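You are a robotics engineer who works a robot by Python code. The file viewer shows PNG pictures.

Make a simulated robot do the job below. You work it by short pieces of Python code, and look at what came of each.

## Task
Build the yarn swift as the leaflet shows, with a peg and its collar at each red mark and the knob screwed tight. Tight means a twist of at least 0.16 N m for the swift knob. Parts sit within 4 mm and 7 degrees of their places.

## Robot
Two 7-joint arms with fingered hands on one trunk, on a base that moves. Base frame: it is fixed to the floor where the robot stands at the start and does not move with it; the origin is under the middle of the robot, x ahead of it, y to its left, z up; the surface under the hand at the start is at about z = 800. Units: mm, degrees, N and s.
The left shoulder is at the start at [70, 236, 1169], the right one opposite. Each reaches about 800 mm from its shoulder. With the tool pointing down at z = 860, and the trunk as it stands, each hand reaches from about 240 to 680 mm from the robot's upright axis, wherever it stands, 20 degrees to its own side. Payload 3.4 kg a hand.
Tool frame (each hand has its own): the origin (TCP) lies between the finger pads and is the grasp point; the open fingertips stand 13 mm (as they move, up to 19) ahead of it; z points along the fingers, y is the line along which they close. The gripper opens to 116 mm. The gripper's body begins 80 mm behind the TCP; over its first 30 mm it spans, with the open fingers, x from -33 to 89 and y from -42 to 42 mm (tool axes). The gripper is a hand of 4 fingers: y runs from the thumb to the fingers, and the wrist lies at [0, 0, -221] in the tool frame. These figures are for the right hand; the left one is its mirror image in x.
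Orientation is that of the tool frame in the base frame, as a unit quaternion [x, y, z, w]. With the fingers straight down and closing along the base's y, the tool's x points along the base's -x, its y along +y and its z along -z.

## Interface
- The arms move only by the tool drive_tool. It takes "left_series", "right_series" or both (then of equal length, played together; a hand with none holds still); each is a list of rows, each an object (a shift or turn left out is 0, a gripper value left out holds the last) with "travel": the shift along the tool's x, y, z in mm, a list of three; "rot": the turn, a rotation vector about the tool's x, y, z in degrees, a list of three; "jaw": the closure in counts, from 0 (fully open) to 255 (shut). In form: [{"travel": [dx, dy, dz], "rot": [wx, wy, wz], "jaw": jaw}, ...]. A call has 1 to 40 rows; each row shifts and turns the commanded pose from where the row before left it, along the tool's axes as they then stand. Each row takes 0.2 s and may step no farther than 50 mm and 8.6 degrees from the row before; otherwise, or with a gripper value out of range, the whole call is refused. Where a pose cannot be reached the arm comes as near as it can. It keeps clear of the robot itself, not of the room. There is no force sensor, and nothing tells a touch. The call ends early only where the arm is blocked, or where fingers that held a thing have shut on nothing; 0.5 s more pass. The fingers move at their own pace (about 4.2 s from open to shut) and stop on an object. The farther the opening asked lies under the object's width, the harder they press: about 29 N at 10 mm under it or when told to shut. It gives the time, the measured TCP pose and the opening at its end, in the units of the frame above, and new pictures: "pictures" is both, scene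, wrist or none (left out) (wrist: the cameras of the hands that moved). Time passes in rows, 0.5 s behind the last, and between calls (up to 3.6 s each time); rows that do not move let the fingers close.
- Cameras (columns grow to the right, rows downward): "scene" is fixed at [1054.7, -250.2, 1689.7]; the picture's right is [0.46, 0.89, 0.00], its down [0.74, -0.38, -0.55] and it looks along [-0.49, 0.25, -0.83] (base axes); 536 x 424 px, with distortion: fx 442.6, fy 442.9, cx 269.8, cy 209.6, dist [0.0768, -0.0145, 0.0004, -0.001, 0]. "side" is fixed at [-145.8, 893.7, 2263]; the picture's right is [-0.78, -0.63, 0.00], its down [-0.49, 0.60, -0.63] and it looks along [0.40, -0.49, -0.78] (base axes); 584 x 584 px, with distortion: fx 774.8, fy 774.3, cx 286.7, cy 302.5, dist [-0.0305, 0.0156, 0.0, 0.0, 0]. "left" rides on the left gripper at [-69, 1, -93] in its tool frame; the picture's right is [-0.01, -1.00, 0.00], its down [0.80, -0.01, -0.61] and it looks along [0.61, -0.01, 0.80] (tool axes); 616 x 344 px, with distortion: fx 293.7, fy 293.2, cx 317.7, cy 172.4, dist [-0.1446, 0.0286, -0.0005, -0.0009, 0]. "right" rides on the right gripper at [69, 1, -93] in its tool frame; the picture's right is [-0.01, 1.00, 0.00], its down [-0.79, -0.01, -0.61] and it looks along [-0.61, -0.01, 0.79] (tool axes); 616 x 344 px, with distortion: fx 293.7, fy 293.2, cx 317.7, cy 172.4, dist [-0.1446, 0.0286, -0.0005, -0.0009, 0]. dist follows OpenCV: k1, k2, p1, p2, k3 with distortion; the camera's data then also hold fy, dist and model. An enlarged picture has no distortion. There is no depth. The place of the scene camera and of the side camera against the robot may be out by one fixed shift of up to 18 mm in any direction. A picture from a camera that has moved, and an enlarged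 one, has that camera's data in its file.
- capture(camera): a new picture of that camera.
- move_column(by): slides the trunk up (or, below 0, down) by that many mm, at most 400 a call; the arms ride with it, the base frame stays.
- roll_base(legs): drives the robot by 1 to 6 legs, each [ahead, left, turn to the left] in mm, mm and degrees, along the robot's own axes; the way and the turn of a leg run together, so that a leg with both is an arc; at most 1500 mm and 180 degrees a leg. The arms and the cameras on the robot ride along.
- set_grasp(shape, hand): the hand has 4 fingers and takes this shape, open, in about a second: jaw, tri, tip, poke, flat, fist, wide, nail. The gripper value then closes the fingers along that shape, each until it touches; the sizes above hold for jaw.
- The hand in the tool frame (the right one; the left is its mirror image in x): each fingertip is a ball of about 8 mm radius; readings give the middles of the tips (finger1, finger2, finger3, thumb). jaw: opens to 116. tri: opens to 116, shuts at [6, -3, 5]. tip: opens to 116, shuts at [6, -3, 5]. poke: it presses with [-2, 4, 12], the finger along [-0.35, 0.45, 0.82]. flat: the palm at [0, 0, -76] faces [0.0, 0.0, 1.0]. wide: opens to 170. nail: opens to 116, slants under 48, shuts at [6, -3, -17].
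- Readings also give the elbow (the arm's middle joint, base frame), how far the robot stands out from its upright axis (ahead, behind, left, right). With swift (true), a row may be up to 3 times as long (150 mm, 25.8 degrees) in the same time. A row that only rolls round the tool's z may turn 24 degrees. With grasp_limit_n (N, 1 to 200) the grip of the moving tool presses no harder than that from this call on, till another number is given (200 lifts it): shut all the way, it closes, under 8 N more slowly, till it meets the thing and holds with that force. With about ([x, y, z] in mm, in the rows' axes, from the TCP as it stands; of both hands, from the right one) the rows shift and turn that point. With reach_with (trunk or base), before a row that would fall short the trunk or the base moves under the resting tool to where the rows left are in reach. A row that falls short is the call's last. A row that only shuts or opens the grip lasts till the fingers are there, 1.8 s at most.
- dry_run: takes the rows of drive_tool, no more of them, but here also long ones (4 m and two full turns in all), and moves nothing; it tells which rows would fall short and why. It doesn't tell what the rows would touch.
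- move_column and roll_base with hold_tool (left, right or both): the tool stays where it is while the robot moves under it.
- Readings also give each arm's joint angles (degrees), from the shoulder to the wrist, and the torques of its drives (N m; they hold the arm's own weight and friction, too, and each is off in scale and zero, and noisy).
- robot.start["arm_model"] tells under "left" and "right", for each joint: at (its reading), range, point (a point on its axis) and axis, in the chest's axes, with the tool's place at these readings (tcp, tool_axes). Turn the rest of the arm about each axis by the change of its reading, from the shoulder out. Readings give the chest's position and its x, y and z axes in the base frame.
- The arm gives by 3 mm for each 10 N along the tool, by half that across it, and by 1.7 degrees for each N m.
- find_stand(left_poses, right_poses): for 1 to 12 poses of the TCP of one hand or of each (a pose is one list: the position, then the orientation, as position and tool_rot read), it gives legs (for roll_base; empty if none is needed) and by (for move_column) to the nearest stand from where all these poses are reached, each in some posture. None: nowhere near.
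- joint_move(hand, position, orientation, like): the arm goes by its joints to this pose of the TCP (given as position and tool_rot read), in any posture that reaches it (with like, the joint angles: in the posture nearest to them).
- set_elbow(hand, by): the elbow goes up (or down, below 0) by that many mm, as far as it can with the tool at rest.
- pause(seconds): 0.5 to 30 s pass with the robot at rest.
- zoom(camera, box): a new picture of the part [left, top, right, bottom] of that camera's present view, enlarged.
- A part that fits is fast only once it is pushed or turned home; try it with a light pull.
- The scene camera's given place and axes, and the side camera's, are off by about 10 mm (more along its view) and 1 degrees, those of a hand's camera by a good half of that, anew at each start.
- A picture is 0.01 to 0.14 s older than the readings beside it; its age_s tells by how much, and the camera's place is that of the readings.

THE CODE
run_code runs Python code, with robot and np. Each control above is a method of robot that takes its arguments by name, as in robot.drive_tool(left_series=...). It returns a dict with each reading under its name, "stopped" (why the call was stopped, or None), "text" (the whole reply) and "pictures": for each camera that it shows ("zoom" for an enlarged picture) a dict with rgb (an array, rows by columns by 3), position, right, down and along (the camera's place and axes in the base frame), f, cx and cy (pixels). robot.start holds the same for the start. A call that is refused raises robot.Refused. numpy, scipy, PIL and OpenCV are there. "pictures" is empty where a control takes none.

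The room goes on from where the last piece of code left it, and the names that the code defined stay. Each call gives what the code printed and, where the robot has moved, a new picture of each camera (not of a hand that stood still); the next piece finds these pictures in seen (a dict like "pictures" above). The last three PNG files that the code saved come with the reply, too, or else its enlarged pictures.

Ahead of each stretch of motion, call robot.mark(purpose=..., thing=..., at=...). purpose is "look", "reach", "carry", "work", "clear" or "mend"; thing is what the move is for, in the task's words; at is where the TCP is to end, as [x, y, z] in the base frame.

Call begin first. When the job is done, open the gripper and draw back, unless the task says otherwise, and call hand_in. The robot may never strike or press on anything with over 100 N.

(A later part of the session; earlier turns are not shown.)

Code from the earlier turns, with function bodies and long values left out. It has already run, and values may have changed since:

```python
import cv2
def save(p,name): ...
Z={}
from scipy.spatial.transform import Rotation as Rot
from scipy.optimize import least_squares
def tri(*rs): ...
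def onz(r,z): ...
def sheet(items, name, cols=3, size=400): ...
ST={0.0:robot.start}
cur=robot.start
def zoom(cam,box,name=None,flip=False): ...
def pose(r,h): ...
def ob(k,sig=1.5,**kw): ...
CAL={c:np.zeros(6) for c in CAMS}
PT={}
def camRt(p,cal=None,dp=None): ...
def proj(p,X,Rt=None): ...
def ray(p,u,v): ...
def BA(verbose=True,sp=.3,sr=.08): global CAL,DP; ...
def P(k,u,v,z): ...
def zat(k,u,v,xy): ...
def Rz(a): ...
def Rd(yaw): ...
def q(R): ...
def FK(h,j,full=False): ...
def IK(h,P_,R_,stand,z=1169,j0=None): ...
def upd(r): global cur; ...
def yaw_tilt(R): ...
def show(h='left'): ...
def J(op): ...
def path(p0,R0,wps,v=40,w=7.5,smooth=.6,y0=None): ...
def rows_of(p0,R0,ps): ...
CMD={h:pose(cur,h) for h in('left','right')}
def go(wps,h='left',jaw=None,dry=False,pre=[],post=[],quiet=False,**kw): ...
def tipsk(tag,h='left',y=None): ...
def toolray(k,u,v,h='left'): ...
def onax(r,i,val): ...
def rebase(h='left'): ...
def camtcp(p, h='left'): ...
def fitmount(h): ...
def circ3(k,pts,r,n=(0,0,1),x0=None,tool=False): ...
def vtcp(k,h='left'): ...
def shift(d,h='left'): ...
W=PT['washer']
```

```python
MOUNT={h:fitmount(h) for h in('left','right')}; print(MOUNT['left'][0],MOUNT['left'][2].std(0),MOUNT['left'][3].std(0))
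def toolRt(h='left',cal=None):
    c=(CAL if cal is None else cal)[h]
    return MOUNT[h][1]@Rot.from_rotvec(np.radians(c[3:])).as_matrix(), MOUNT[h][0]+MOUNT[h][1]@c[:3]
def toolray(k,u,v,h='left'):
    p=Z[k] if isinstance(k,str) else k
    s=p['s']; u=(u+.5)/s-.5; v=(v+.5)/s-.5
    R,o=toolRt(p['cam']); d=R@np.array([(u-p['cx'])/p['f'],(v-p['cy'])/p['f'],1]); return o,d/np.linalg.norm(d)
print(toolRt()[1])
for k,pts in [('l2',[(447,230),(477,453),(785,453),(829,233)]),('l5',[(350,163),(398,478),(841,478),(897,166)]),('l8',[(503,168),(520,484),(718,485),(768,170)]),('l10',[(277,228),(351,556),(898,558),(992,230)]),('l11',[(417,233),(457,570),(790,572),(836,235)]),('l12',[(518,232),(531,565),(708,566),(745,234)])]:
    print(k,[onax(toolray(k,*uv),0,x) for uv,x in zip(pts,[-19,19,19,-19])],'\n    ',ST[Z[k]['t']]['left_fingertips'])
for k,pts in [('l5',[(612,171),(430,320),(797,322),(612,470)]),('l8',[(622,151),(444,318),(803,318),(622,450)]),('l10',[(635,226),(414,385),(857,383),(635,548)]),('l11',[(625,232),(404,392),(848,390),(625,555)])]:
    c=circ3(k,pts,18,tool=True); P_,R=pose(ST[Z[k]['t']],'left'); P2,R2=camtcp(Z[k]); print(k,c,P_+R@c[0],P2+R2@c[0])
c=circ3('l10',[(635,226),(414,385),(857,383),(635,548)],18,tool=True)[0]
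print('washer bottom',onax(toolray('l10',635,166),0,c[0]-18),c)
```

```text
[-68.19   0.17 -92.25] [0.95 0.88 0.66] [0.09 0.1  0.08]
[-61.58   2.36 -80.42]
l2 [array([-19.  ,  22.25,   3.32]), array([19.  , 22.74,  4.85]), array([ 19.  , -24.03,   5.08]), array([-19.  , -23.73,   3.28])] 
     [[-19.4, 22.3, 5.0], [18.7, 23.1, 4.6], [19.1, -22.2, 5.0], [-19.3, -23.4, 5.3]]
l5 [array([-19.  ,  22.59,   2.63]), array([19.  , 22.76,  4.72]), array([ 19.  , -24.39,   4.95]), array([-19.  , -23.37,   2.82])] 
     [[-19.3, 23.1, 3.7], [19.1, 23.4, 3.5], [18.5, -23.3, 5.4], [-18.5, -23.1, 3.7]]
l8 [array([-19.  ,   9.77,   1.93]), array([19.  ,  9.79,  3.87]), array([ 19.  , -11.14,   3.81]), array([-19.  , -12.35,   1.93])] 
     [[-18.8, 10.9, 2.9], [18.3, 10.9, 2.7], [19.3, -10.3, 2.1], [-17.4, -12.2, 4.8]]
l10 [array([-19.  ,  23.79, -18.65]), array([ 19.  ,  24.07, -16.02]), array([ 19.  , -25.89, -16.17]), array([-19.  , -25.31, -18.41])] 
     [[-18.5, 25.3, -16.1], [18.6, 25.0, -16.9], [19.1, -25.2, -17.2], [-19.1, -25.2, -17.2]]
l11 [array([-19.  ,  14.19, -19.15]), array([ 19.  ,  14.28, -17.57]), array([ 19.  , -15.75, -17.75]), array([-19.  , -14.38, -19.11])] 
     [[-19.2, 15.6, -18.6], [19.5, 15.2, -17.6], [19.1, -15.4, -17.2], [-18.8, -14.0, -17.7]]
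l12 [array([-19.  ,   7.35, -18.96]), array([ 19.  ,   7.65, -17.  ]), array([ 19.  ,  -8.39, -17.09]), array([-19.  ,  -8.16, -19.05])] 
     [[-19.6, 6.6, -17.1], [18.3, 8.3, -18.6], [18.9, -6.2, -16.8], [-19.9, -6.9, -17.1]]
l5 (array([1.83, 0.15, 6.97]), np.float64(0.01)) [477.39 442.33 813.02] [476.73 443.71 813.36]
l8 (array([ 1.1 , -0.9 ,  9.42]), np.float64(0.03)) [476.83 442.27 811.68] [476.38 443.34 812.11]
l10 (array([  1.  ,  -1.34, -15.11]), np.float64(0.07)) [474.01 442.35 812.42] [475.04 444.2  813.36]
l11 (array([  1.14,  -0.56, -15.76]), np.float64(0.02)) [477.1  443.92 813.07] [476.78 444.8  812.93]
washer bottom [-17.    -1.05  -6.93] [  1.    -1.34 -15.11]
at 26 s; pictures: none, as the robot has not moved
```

```python
W=np.array([476.7,443.3,812.9])
def tcp_for(X,off,R): return np.array(X,float)-R@np.array(off,float)
G=tcp_for([W[0],W[1],840],[-19,0,0],Rd(-200))
robot.mark(purpose='mend',thing='washer',at=[G[0],G[1],816])
go([([484,440,852],-130)],quiet=True)
upd(robot.set_grasp(shape='tip',hand='left'))
go([([G[0],G[1],852],-195),(G,-200,6)],jaw=J(40),post=[{},{}])
Z['l13']=zoom('left',[200,0,440,200],'a.png')
```

```text
t 31.4 left [494.3 436.6 842.2] yaw,tilt 160.19 [0. 0.] open 40.2 
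  j [96.3, 130.8, -109.0, 78.0, 88.8, -75.2, -131.3] tq [-4.16, -1.19, 5.35, 0.63, -0.09, 0.02, 0.11] elbow [227.9, 303.1, 1141.1] 
  tips [[-18.8, 27.2, 4.4], [19.1, 27.9, 5.1], [18.8, -28.0, 4.4], [-18.9, -27.5, 5.0]]
  meas-cmd [-0.25 -0.2   2.2 ]
at 31 s; pictures: scene, left, side, a.png
```

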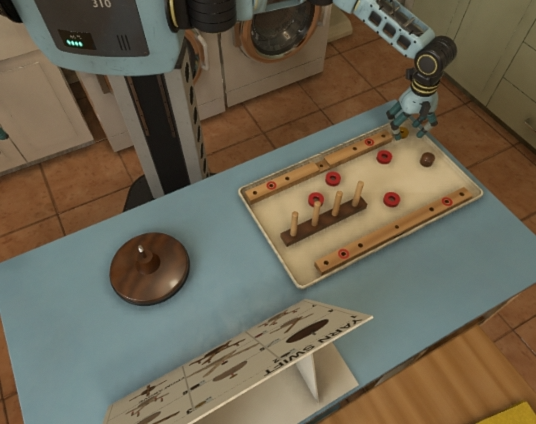

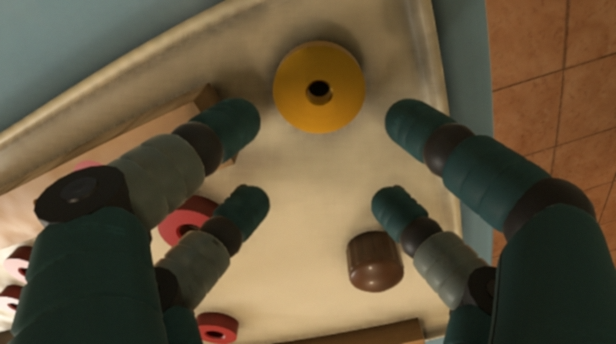

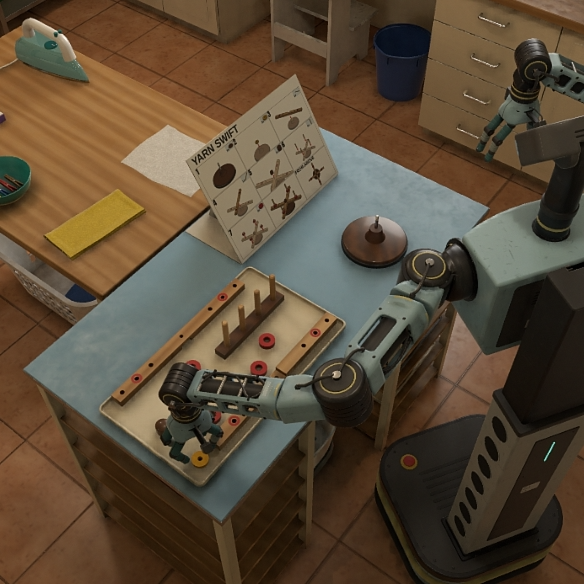

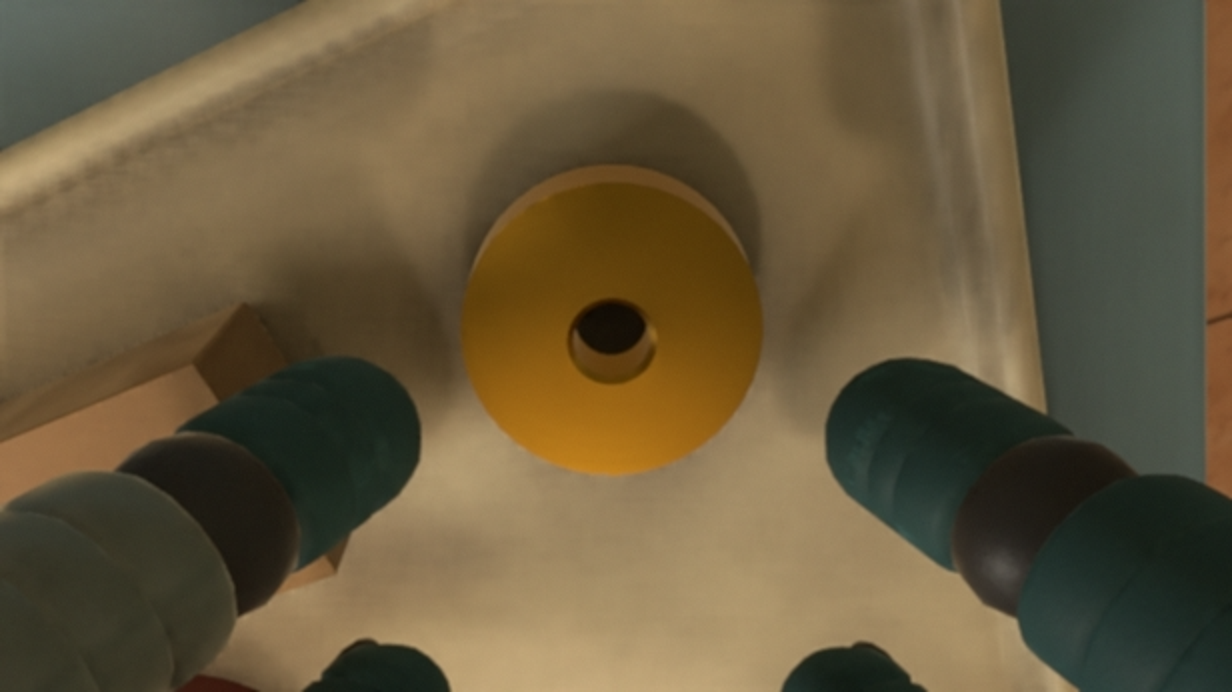

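```python
TB=np.array([1.1,-.6,0])
c=circ3('l13',[(612,182),(461,328),(763,328),(612,475)],18,tool=True)[0]-TB; print(c)
d=c-np.array([-19,0,2.0])   # washer top 3 mm above the tips' middles if nothing gave
print(d, CMD['left'][1]@d)
robot.mark(purpose='reach',thing='washer',at=list(CMD['left'][0]+CMD['left'][1]@d))
go([(CMD['left'][0]+CMD['left'][1]@(d*[1,1,.4]),-200),(CMD['left'][0]+CMD['left'][1]@d,-200)],v=9,post=[{}])
Z['l14']=zoom('left',[230,40,410,220],'a.png')
```

```text
[-19.41   0.86  28.37]
[-0.41  0.86 26.37] [ -0.68  -0.67 -26.37]
t 32.9 left [493.7 435.4 818.2] yaw,tilt 160.19 [ 0.11 -0.02] open 41.1 
  j [100.4, 130.1, -114.0, 75.9, 87.2, -72.7, -131.7] tq [-4.67, -1.12, 1.97, 1.16, 0.12, -0.14, 0.14] elbow [235.9, 300.0, 1132.2] 
  tips [[-18.8, 27.2, 4.4], [18.7, 27.7, 3.3], [18.8, -28.0, 4.4], [-18.5, -29.3, 5.6]]
  meas-cmd [-0.18 -0.74  4.57]
at 33 s; pictures: scene, left, side, a.png
```

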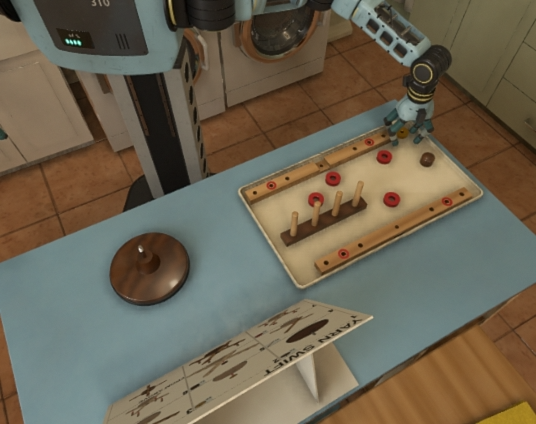

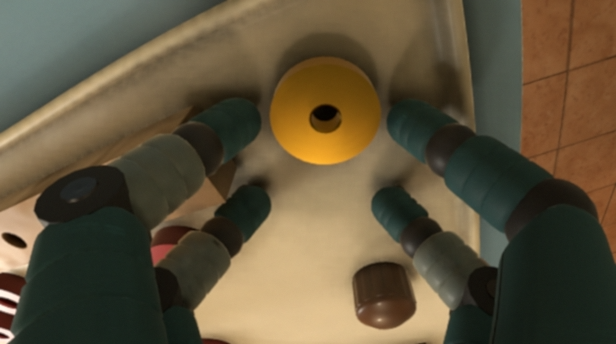

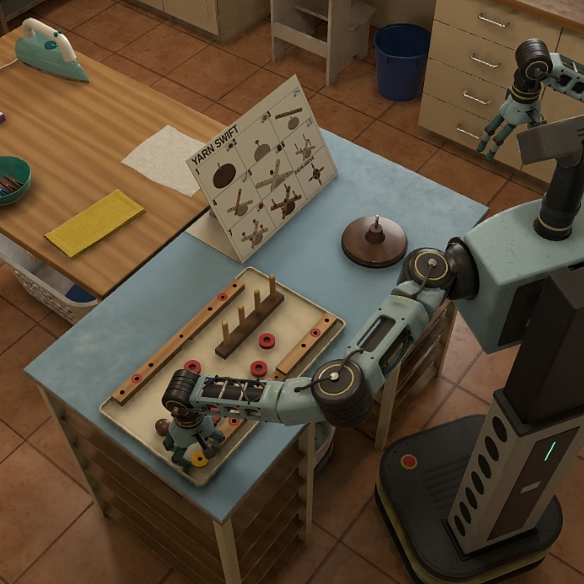

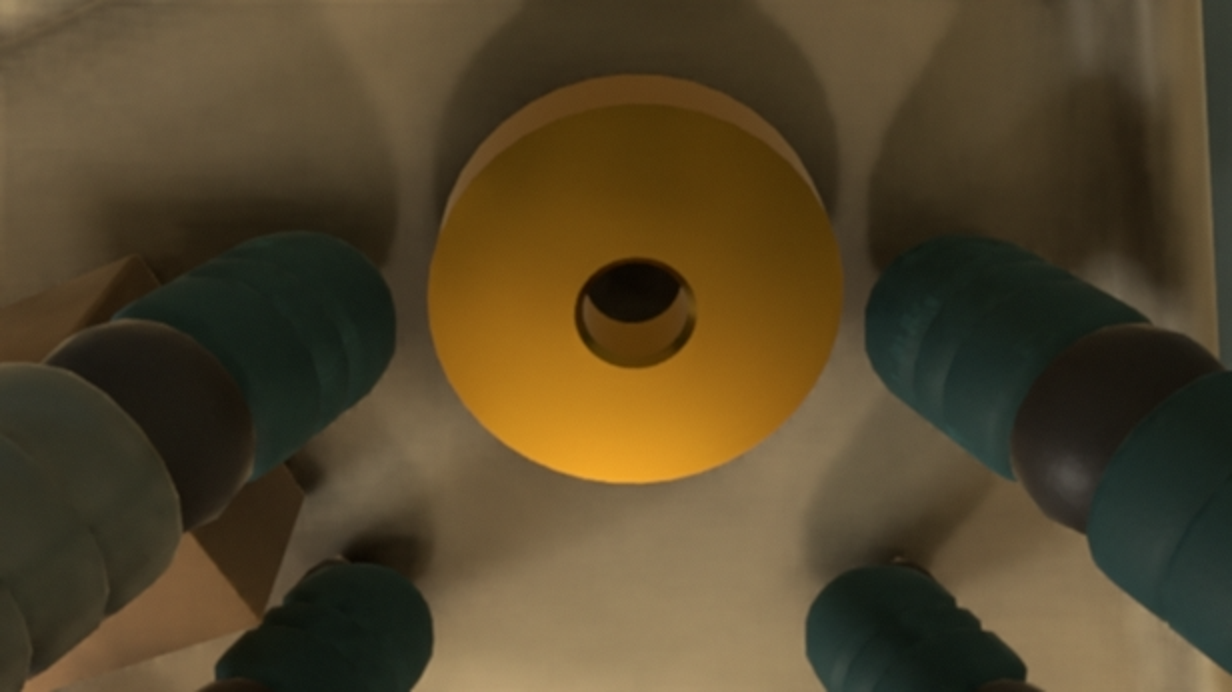

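```python
c=circ3('l14',[(636,103),(428,298),(844,298),(636,484)],18,tool=True)[0]-TB; print(c)
go([],post=[{'jaw':255},{}],grasp_limit_n=7)
Z['l15']=zoom('left',[230,40,410,220],'a.png')
```

```text
[-19.54  -0.89   5.4 ]
t 35.3 left [494.5 434.9 817.5] yaw,tilt 160.19 [0.58 0.01] open 29.8 
  j [100.2, 130.0, -114.1, 76.2, 86.8, -72.5, -131.3] tq [-4.1, -1.93, 1.49, 1.53, 0.65, -0.43, 0.21] elbow [237.3, 300.9, 1132.2] 
  tips [[-19.1, 20.8, 4.6], [19.3, 15.9, 2.2], [18.6, -2.9, -0.3], [-19.2, -26.4, 4.0]]
  meas-cmd [ 0.62 -1.24  3.87]
at 35 s; pictures: scene, left, side, a.png
```

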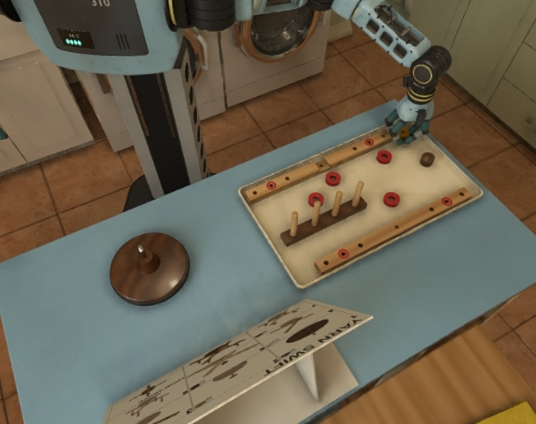

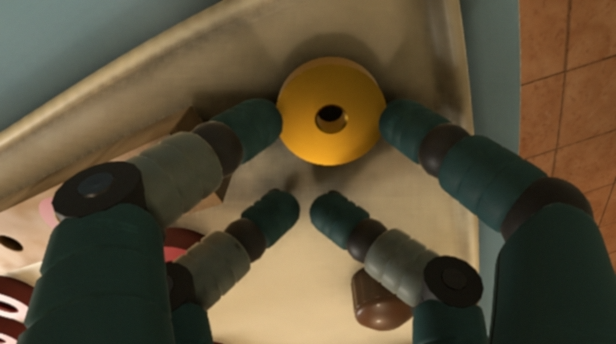

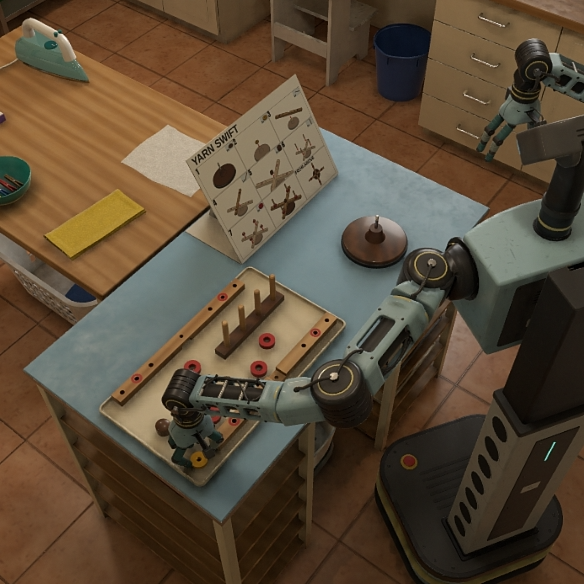

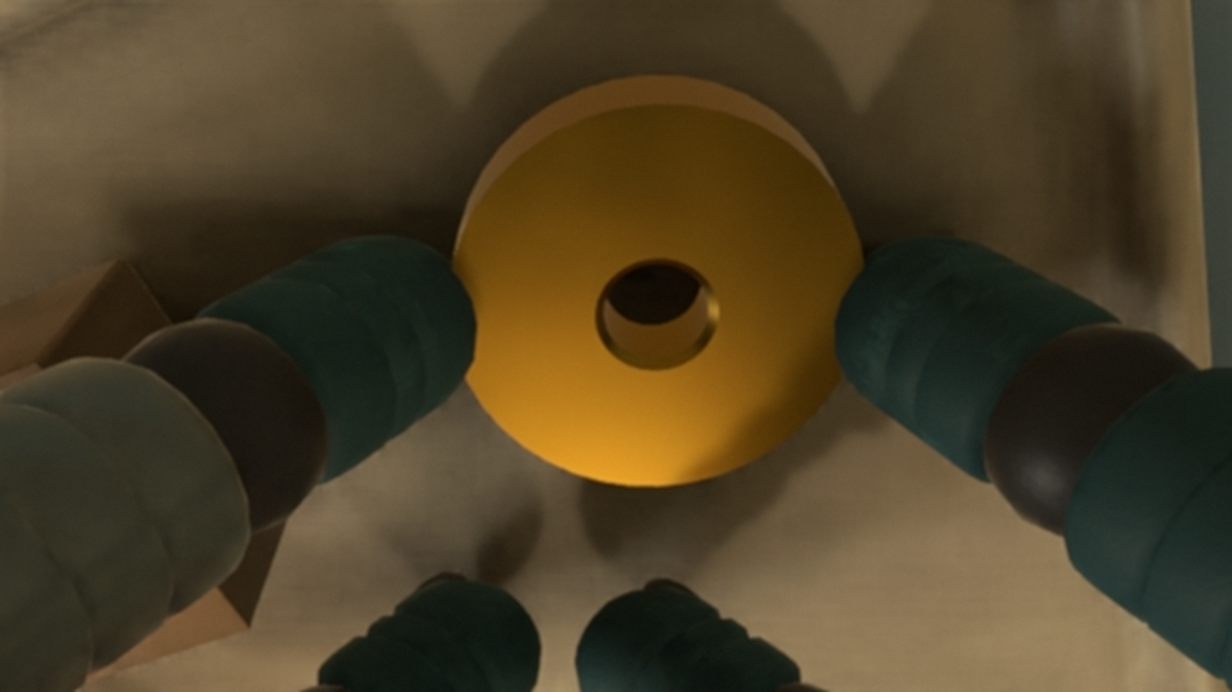

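```python
robot.mark(purpose='carry',thing='washer',at=[*PT['pin'][:2],875])
go([(CMD['left'][0]+[0,0,32],-200)],v=8)
Z['l16']=zoom('left',[230,40,410,220],'a.png')
sheet([('s9','scene',(405,122),25),('d12','side',(197,452),30)],'b.png',2,600)
```

```text
t 36.9 left [494.  435.7 846.2] yaw,tilt 160.3 [ 0.11 -0.02] open 21.8 
  j [97.2, 131.2, -108.3, 78.4, 87.8, -76.3, -131.2] tq [-4.99, -1.9, 6.12, 0.33, -0.03, -0.11, 0.16] elbow [230.3, 300.3, 1141.6] 
  tips [[-19.3, 19.1, 4.2], [18.8, 13.5, 1.6], [19.2, -0.9, 1.6], [-18.8, -19.3, 4.1]]
  meas-cmd [ 0.12 -0.44  0.57]
at 37 s; pictures: scene, left, side, a.png, b.png
```

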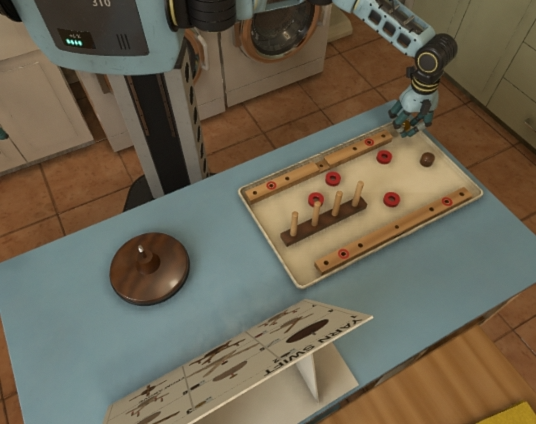

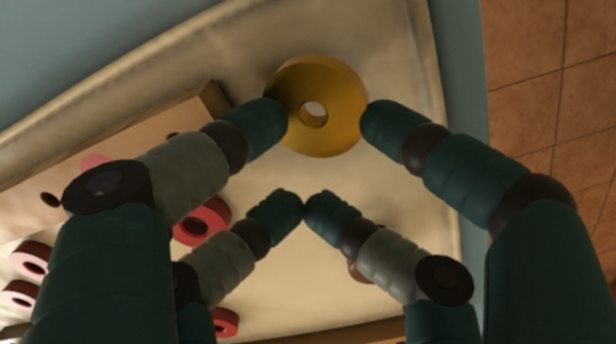

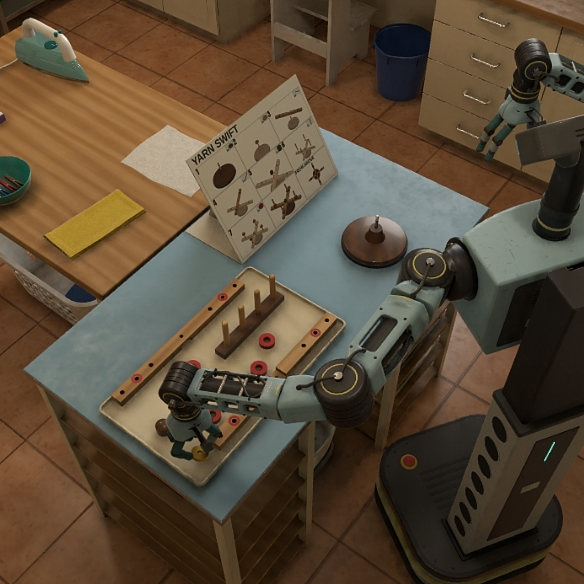

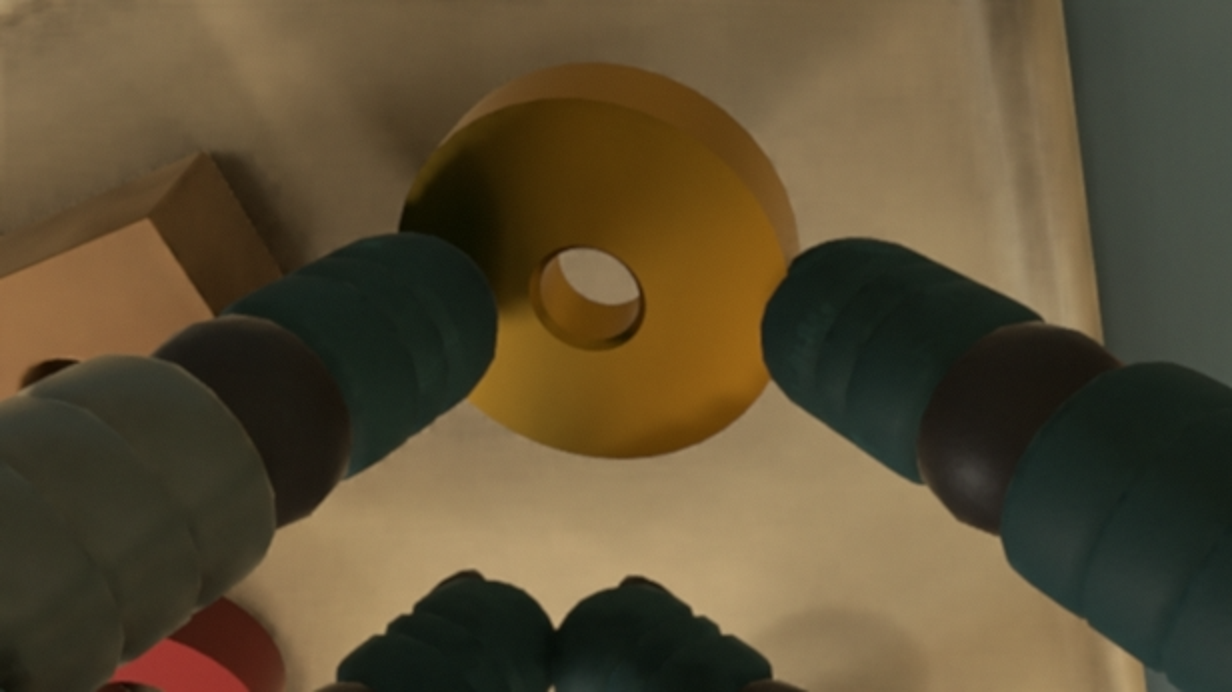

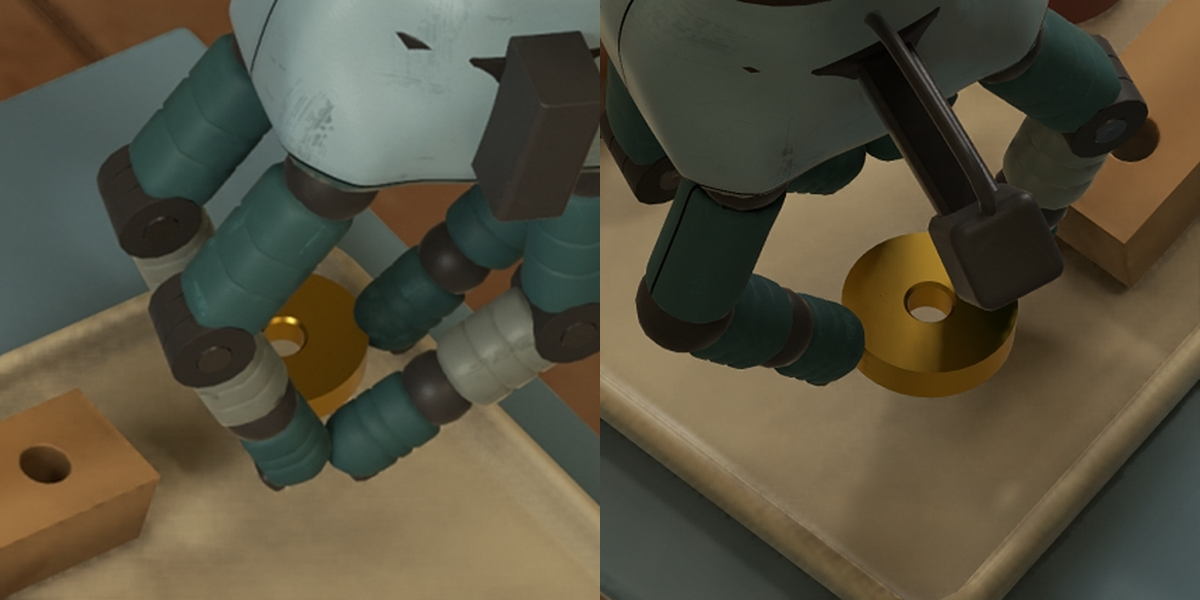

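```python
Z['l17']=zoom('left',[260,55,370,160],'a.png')
sheet([('s9','scene',(402,125),14),('d12','side',(197,455),16)],'b.png',2,600)
p=zoom('left',[230,40,410,220]); print(np.abs(p['rgb'].astype(float)-Z['l16']['rgb']).mean())
print(robot.capture(camera='left').keys())
```

```text
1.3998526762255086
dict_keys(['stopped', 'text', 'taken', 'pictures'])
at 37 s; pictures: a.png, b.png
```

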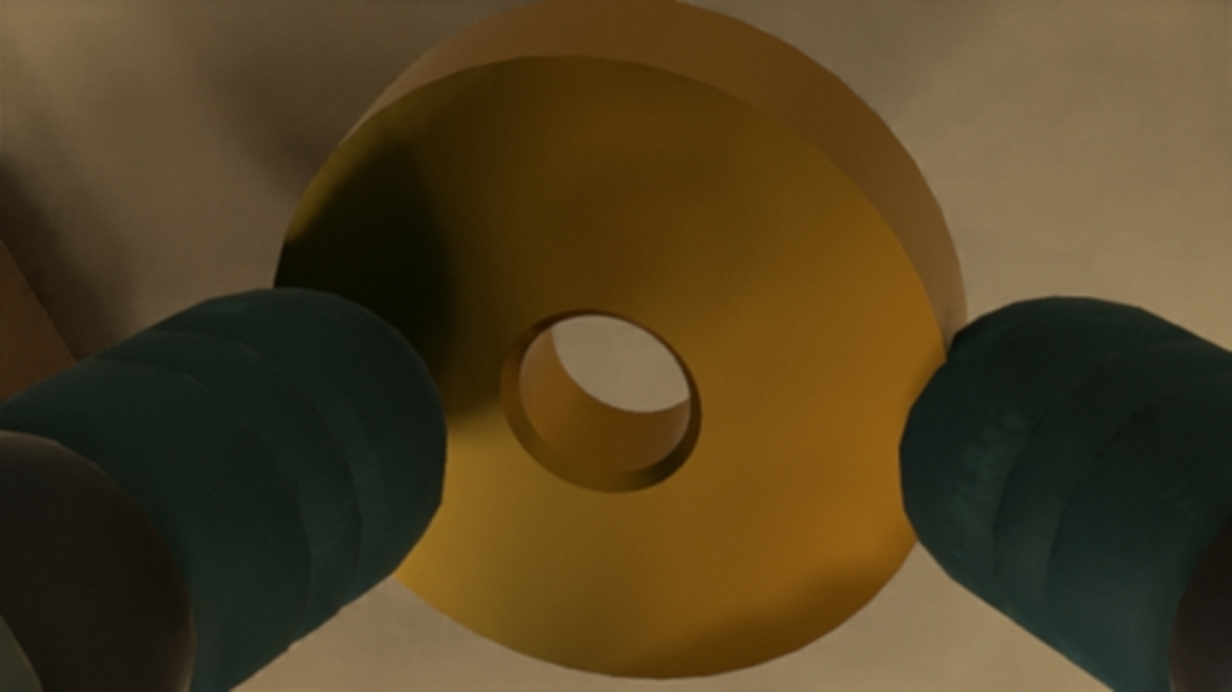

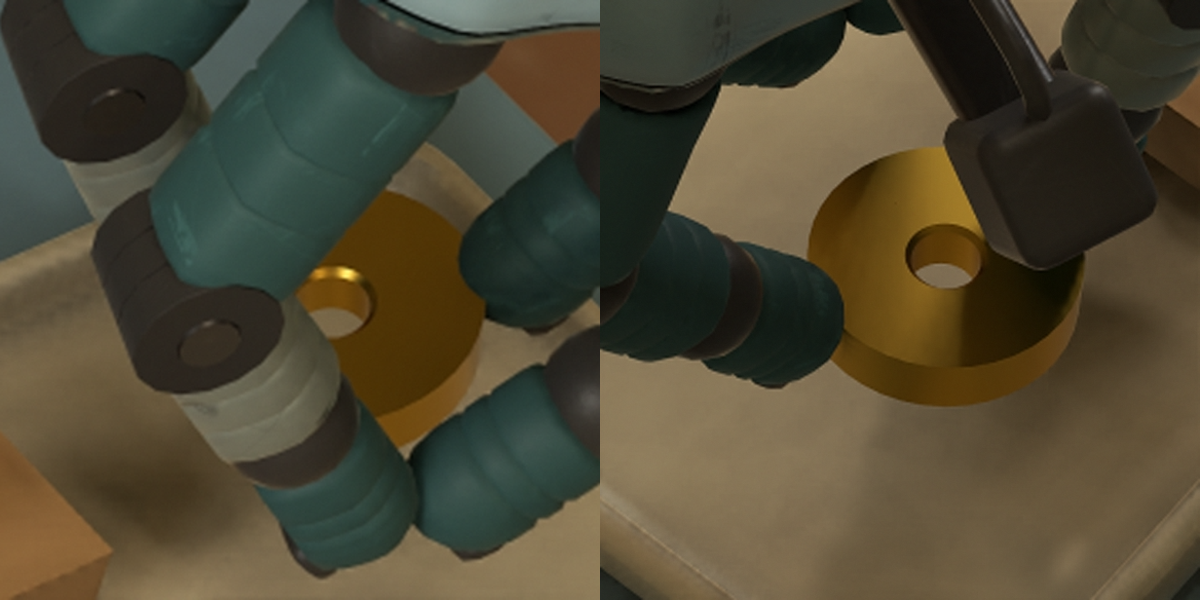

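```python
def axis_of(a): return Rot.from_rotvec(np.radians([a[0],a[1],0])).apply([0,0,1])
def fitrings(items,x0,tool=True):
    """items: (pic, pts, radius, offset along axis). returns centre, axis"""
    def rr(k,uv):
        p=Z[k]
        if tool and p['cam']=='left': return toolray(k,*uv)
        o,d=ray(k,*uv)
        if tool: P_,R=pose(ST[p['t']],'left'); return R.T@(o-P_),R.T@d
        return o,d
    rs=[(rr(k,uv),r,h) for k,pts,r,h in items for uv in pts]
    def f(x):
        n=axis_of(x[3:]); out=[]
        for (o,d),r,h in rs:
            c=x[:3]+h*n; out.append(np.linalg.norm(o+d*np.dot(c-o,n)/np.dot(d,n)-c)-r)
        return out
    s=least_squares(f,x0); return s.x,axis_of(s.x[3:]),s.fun.round(2)
x,n,res=fitrings([('l17',[(570,55),(345,140),(277,265),(394,576),(540,660),(665,679),(820,636),(917,540),(945,350),(830,162),(440,82)],18,0),('l17',[(850,90),(940,206),(966,300),(470,28)],18,8)],[-20,0,8,-15,0])
print(x,n,res)
def radii(k,pts,c,n):
    return [round(float(np.linalg.norm(o+d*np.dot(c-o,n)/np.dot(d,n)-c)),2) for o,d in [toolray(k,*uv) for uv in pts]]
print(radii('l17',[(500,385),(702,410),(615,492),(590,309)],x[:3],n),radii('l17',[(553,335),(580,392),(640,412),(685,402)],x[:3]+8*n,n))
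def align(R,n_tool):
    # least turn of R that brings the tool-frame axis n_tool straight down
    a=R@n_tool; b=np.array([0,0,-1.]); v=np.cross(a,b); s=np.linalg.norm(v)
    return Rot.from_rotvec(v/max(s,1e-9)*np.arctan2(s,a@b)).as_matrix()@R
PIN=PT['pin'].copy()
wc,wn=x[:3],n
def held(X,yaw,c,n):
    R=align(Rd(yaw),n); return (np.array(X,float)-R@c,R)
wps=[held([490,380,862],-200,wc,(wn+[0,0,1])/np.linalg.norm(wn+[0,0,1])),held([510,0,865],-190,wc,wn),held([540,-190,925],-185,wc,wn),held([PIN[0],PIN[1],935],-185,wc,wn)]
go(wps,dry=True,v=28,w=4,smooth=1.5)
```

```text
[-18.2    2.75   8.75  13.55  -4.97] [-0.09 -0.23  0.97] [ 0.08  0.06  0.04 -0.02  0.03  0.02 -0.08 -0.04  0.04 -0.05 -0.1  -0.05  0.08  0.06 -0.07]
[5.44, 5.35, 5.32, 5.42] [4.81, 5.37, 5.11, 4.99]
30 every row is in reach
left fingertips at the last pose, as now bent (base frame): [[554.0, -300.0, 945.0], [592.0, -297.0, 949.0], [593.0, -282.0, 947.0], [557.0, -263.0, 936.0]]
at 37 s; pictures: scene, side
```

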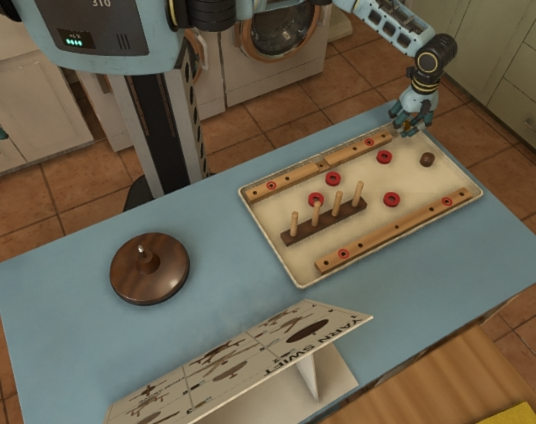

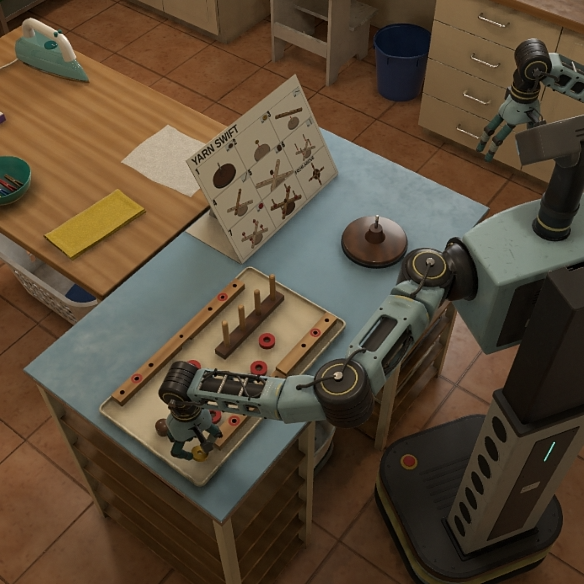

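```python
wps[-1]=held([PIN[0],PIN[1],941],-185,wc,wn)
robot.mark(purpose='carry',thing='washer',at=list(held([PIN[0],PIN[1],870],-185,wc,wn)[0]))
go(wps,v=28,w=4,smooth=1.5)
Z['l18']=zoom('left',[240,15,390,165],'a.png')
def px(cam,X):
    p=dict(robot.capture(camera=cam)['pictures'][cam]); p.update(cam=cam,t=cur['time_s'],s=1)
    R,o=camRt(p); q_=(np.array(X,float)-o)@R
    return cv2.projectPoints(q_[None],np.zeros(3),np.zeros(3),np.array([[p['f'],0,p['cx']],[0,p['fy'],p['cy']],[0,0,1]]),np.array(p['dist'],float))[0].ravel()
X=PIN+[0,0,10]
sheet([('a1','scene',px('scene',X),22),('a2','side',px('side',X),26),('a3','right',px('right',X),32)],'b.png',3,500)
```

```text
t 44.3 left [ 574.6 -280.7  952.7] yaw,tilt 175.03 [-13.86  -3.88] open 21.7 
  j [104.0, 45.0, -107.0, 105.0, 93.9, -66.7, -5.5] tq [15.56, -0.53, 6.44, -0.3, -0.05, 0.18, 0.18] elbow [517.6, 71.6, 1211.7] 
  tips [[-19.3, 19.1, 4.2], [18.8, 13.5, 1.6], [19.2, -0.9, 1.6], [-19.0, -20.1, 3.8]]
  meas-cmd [1.83 0.93 2.3 ]
at 44 s; pictures: scene, left, side, a.png, b.png
```

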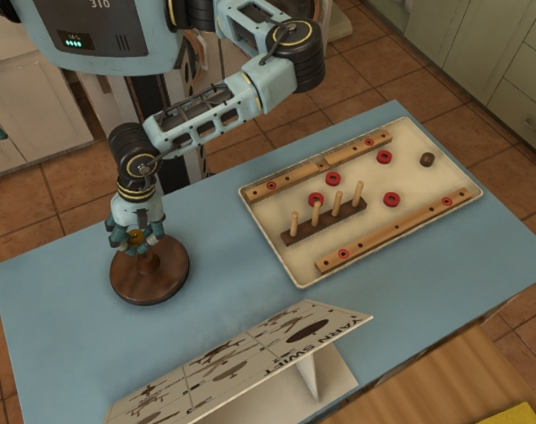

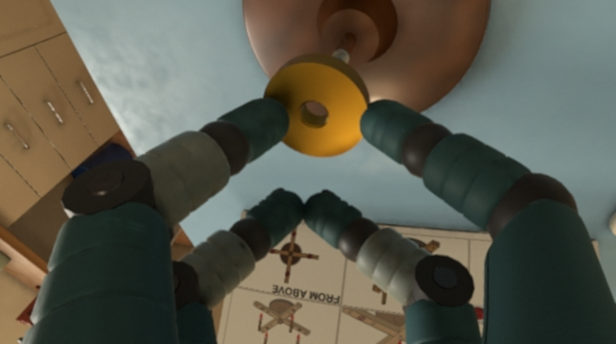

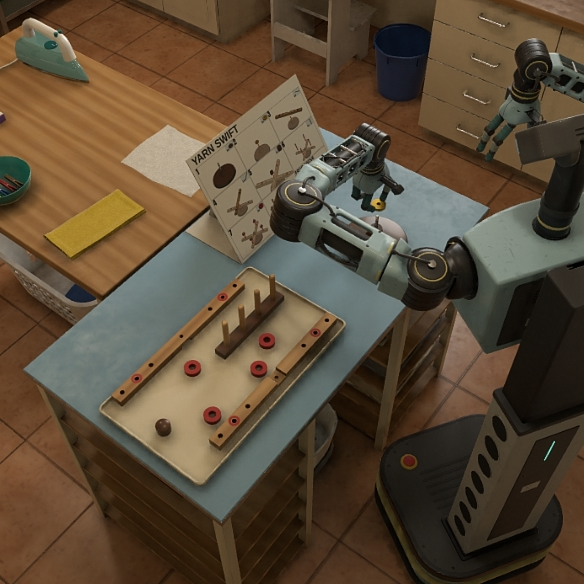

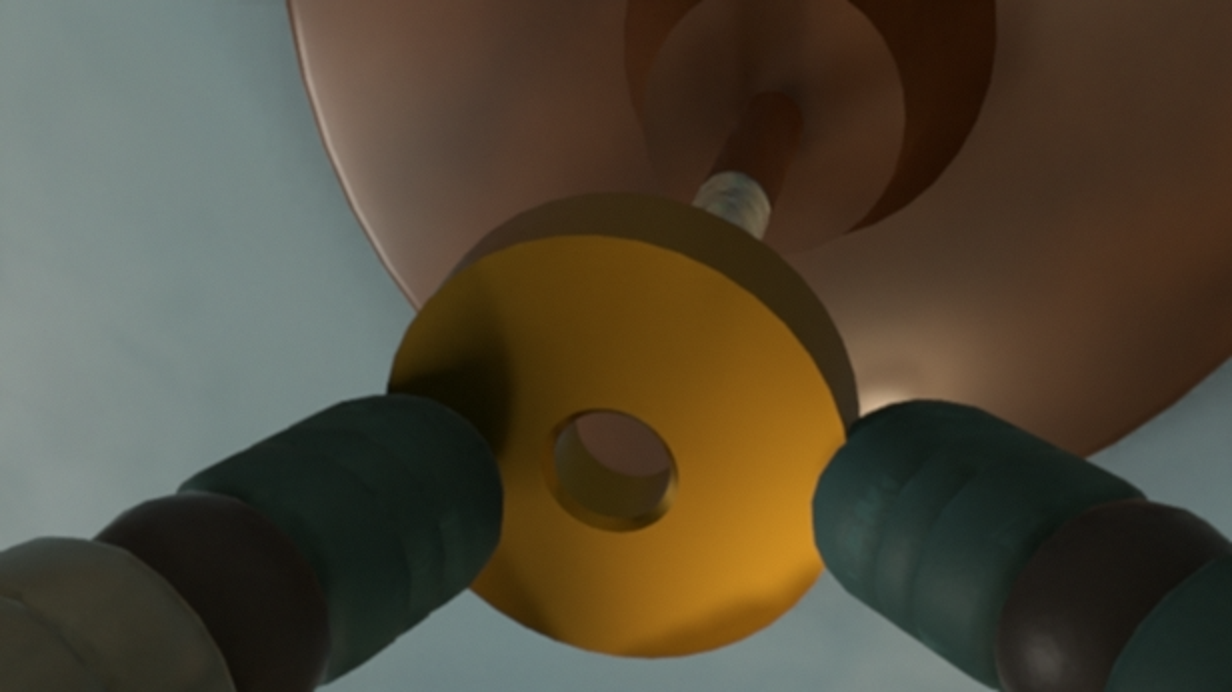

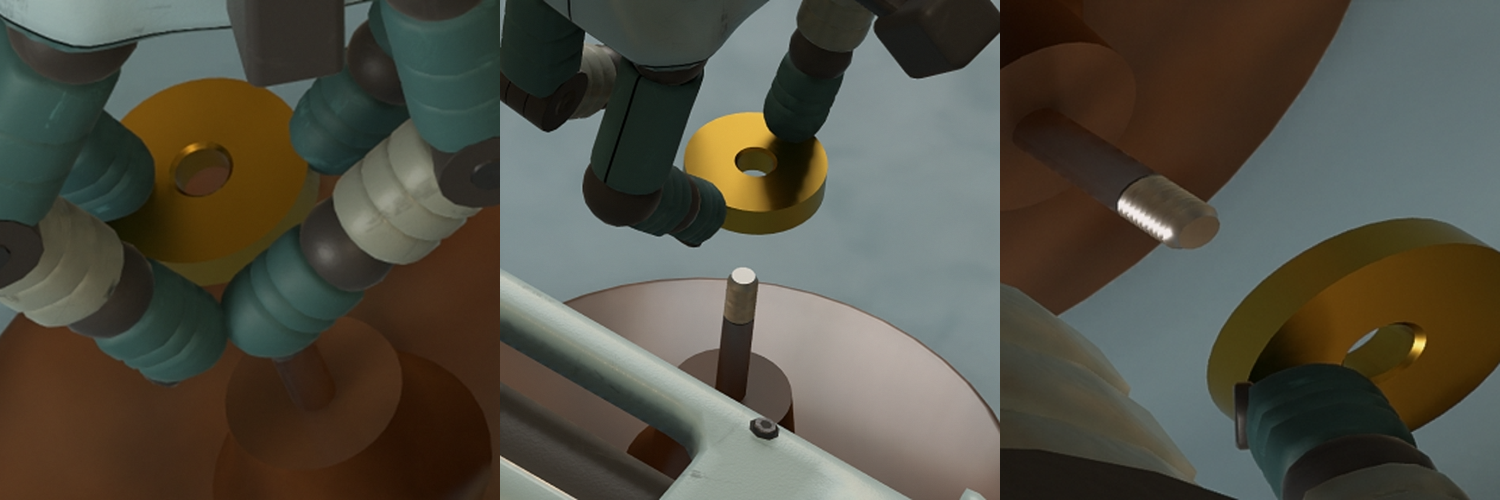

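```python
def off_ray(k,uv,ref_uv,REF):
    # ray through uv, corrected so that the known point REF falls on ref_uv
    e=proj(Z[k],REF)-np.array(ref_uv); return ray(k,*(np.array(uv)+e))
print(proj(Z['a2'],PIN),proj(Z['a3'],PIN),proj(Z['a1'],PT['sh']),proj(Z['s1'],PIN),proj(Z['d1'],PIN))
r1=off_ray('a1',(201,169),(314,391),PT['sh']); r2=off_ray('a2',(756,161),(743,275),PIN); r3=off_ray('a3',(1385,349),(1201,233),PIN)
print(tri(r1,r2),tri(r1,r2,r3),tri(ray('a1',201,169),ray('a2',756,161)),PIN)
x,n,res=fitrings([('l18',[(590,235),(430,298),(389,380),(471,588),(560,641),(650,658),(770,625),(824,570),(846,435),(770,310)],18,0),('l18',[(610,193),(780,257),(845,350),(858,410),(500,226)],18,8)],[-20,0,8,-15,0])
print(x,n,res)
P_,R=pose(cur,'left'); print(P_+R@x[:3],R@n); P2,R2=camtcp(Z['l18']); print(P2+R2@x[:3],R2@n)
print('shoulder by hand cam',P('l18',775,120,PT['sh'][2]))
```

```text
[742.3  274.57] [1195.94  235.13] [315.12 390.14] [400.26 279.37] [610.1  299.35]
(array([ 555.38, -285.43,  942.13]), [np.float64(0.1), np.float64(0.1)]) (array([ 554.99, -285.21,  941.85]), [np.float64(0.3), np.float64(0.5), np.float64(0.7)]) (array([ 555.29, -285.66,  941.87]), [np.float64(0.1), np.float64(0.1)]) [ 555.01 -284.99  902.18]
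[-18.2    2.41   9.09  14.    -5.54] [-0.1  -0.24  0.97] [ 0.04  0.06  0.05 -0.08 -0.04  0.02  0.08  0.08  0.14  0.   -0.03 -0.05 -0.1  -0.13 -0.  ]
[ 556.9  -283.82  942.86] [-0.01  0.01 -1.  ]
[ 555.64 -283.26  941.27] [-0.01  0.01 -1.  ]
shoulder by hand cam [ 554.35 -282.33  859.61]
at 44 s; pictures: none, as the robot has not moved
```

```python
def rel(d,h='left'): return (CMD[h][0]+np.array(d,float),CMD[h][1])
go([rel([-.4,.4,-29])],v=12)
sheet([('a1','scene',px('scene',X),22),('a2','side',px('side',X),26),('a3','right',px('right',X),32)],'b.png',3,500)
for k in('a1','a2','a3'): print(proj(Z[k],[*PIN[:2],913]))
```

```text
t 45.6 left [ 574.4 -280.6  922.5] yaw,tilt 175.03 [-13.74  -3.89] open 21.6 
  j [102.0, 44.4, -109.8, 104.8, 91.5, -63.0, -4.9] tq [14.95, -0.65, 6.17, 0.17, -0.13, 0.26, 0.16] elbow [522.4, 68.3, 1203.1] 
  tips [[-19.0, 18.2, 4.8], [18.8, 13.5, 1.6], [19.2, -0.9, 1.6], [-19.0, -20.1, 3.8]]
  meas-cmd [2.03 0.63 1.1 ]
[245.08 248.67]
[745.75 244.46]
[1242.24  264.7 ]
at 46 s; pictures: scene, left, side, b.png
```

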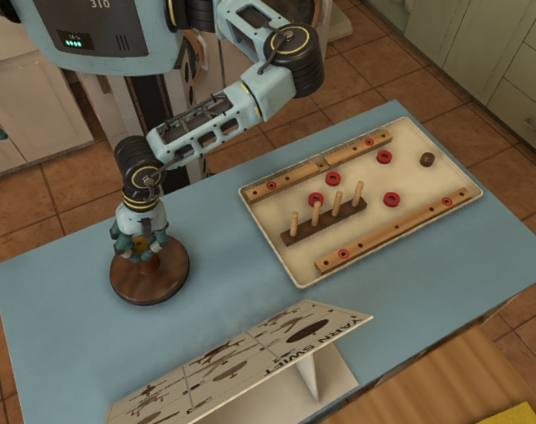

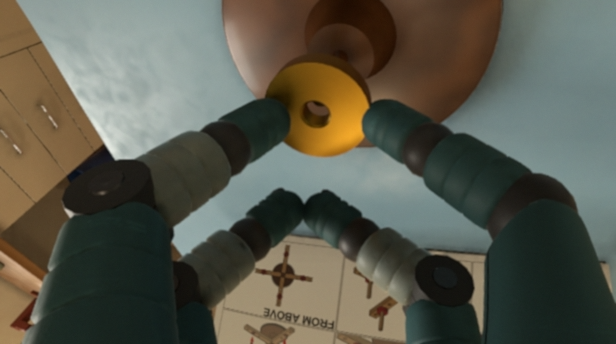

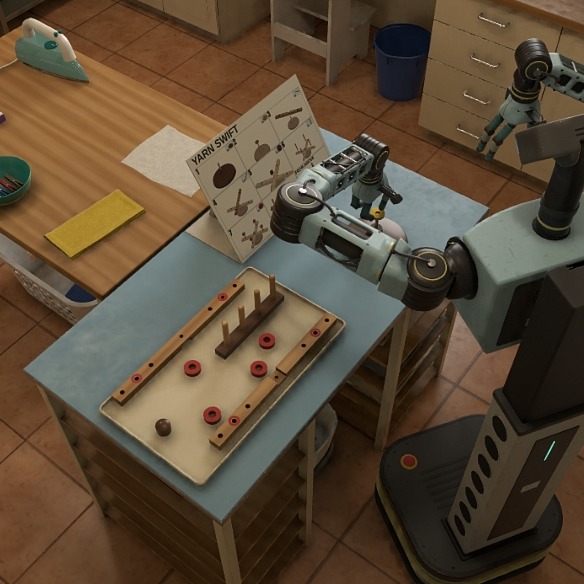

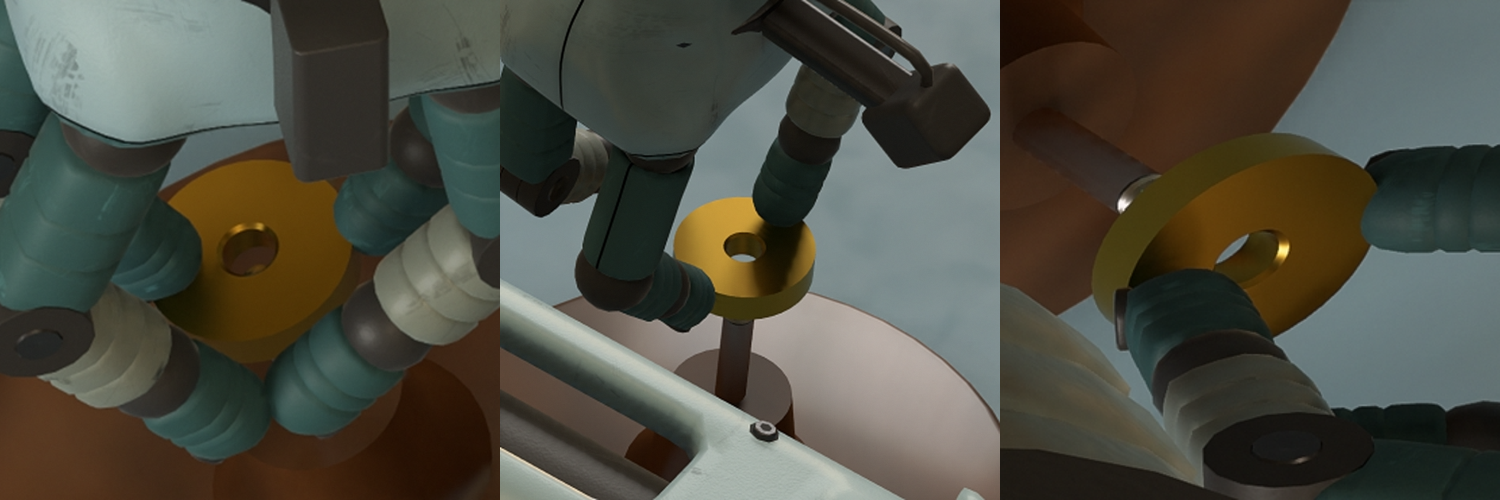

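```python
go([rel([-.1,-.5,-3]),rel([-.1,-.5,-12]),rel([-.1,-.7,-43])+(10,)],v=4)
X2=PIN-[0,0,20]
sheet([('a1','scene',px('scene',X2),22),('a2','side',px('side',X2),26),('a3','right',px('right',X2),32)],'b.png',3,500)
```

```text
t 47.7 left [ 573.1 -283.2  881.1] yaw,tilt 175.03 [-13.74  -3.89] open 21.6 
  j [97.2, 43.0, -111.4, 103.0, 87.1, -58.8, -4.0] tq [15.03, -1.09, 6.39, 0.19, -0.17, 0.36, 0.14] elbow [526.3, 61.6, 1187.3] 
  tips [[-19.0, 18.2, 4.8], [18.8, 13.5, 1.6], [19.2, -0.9, 1.6], [-19.0, -20.1, 3.8]]
  meas-cmd [ 0.83 -1.27  2.7 ]
at 48 s; pictures: scene, left, side, b.png
```

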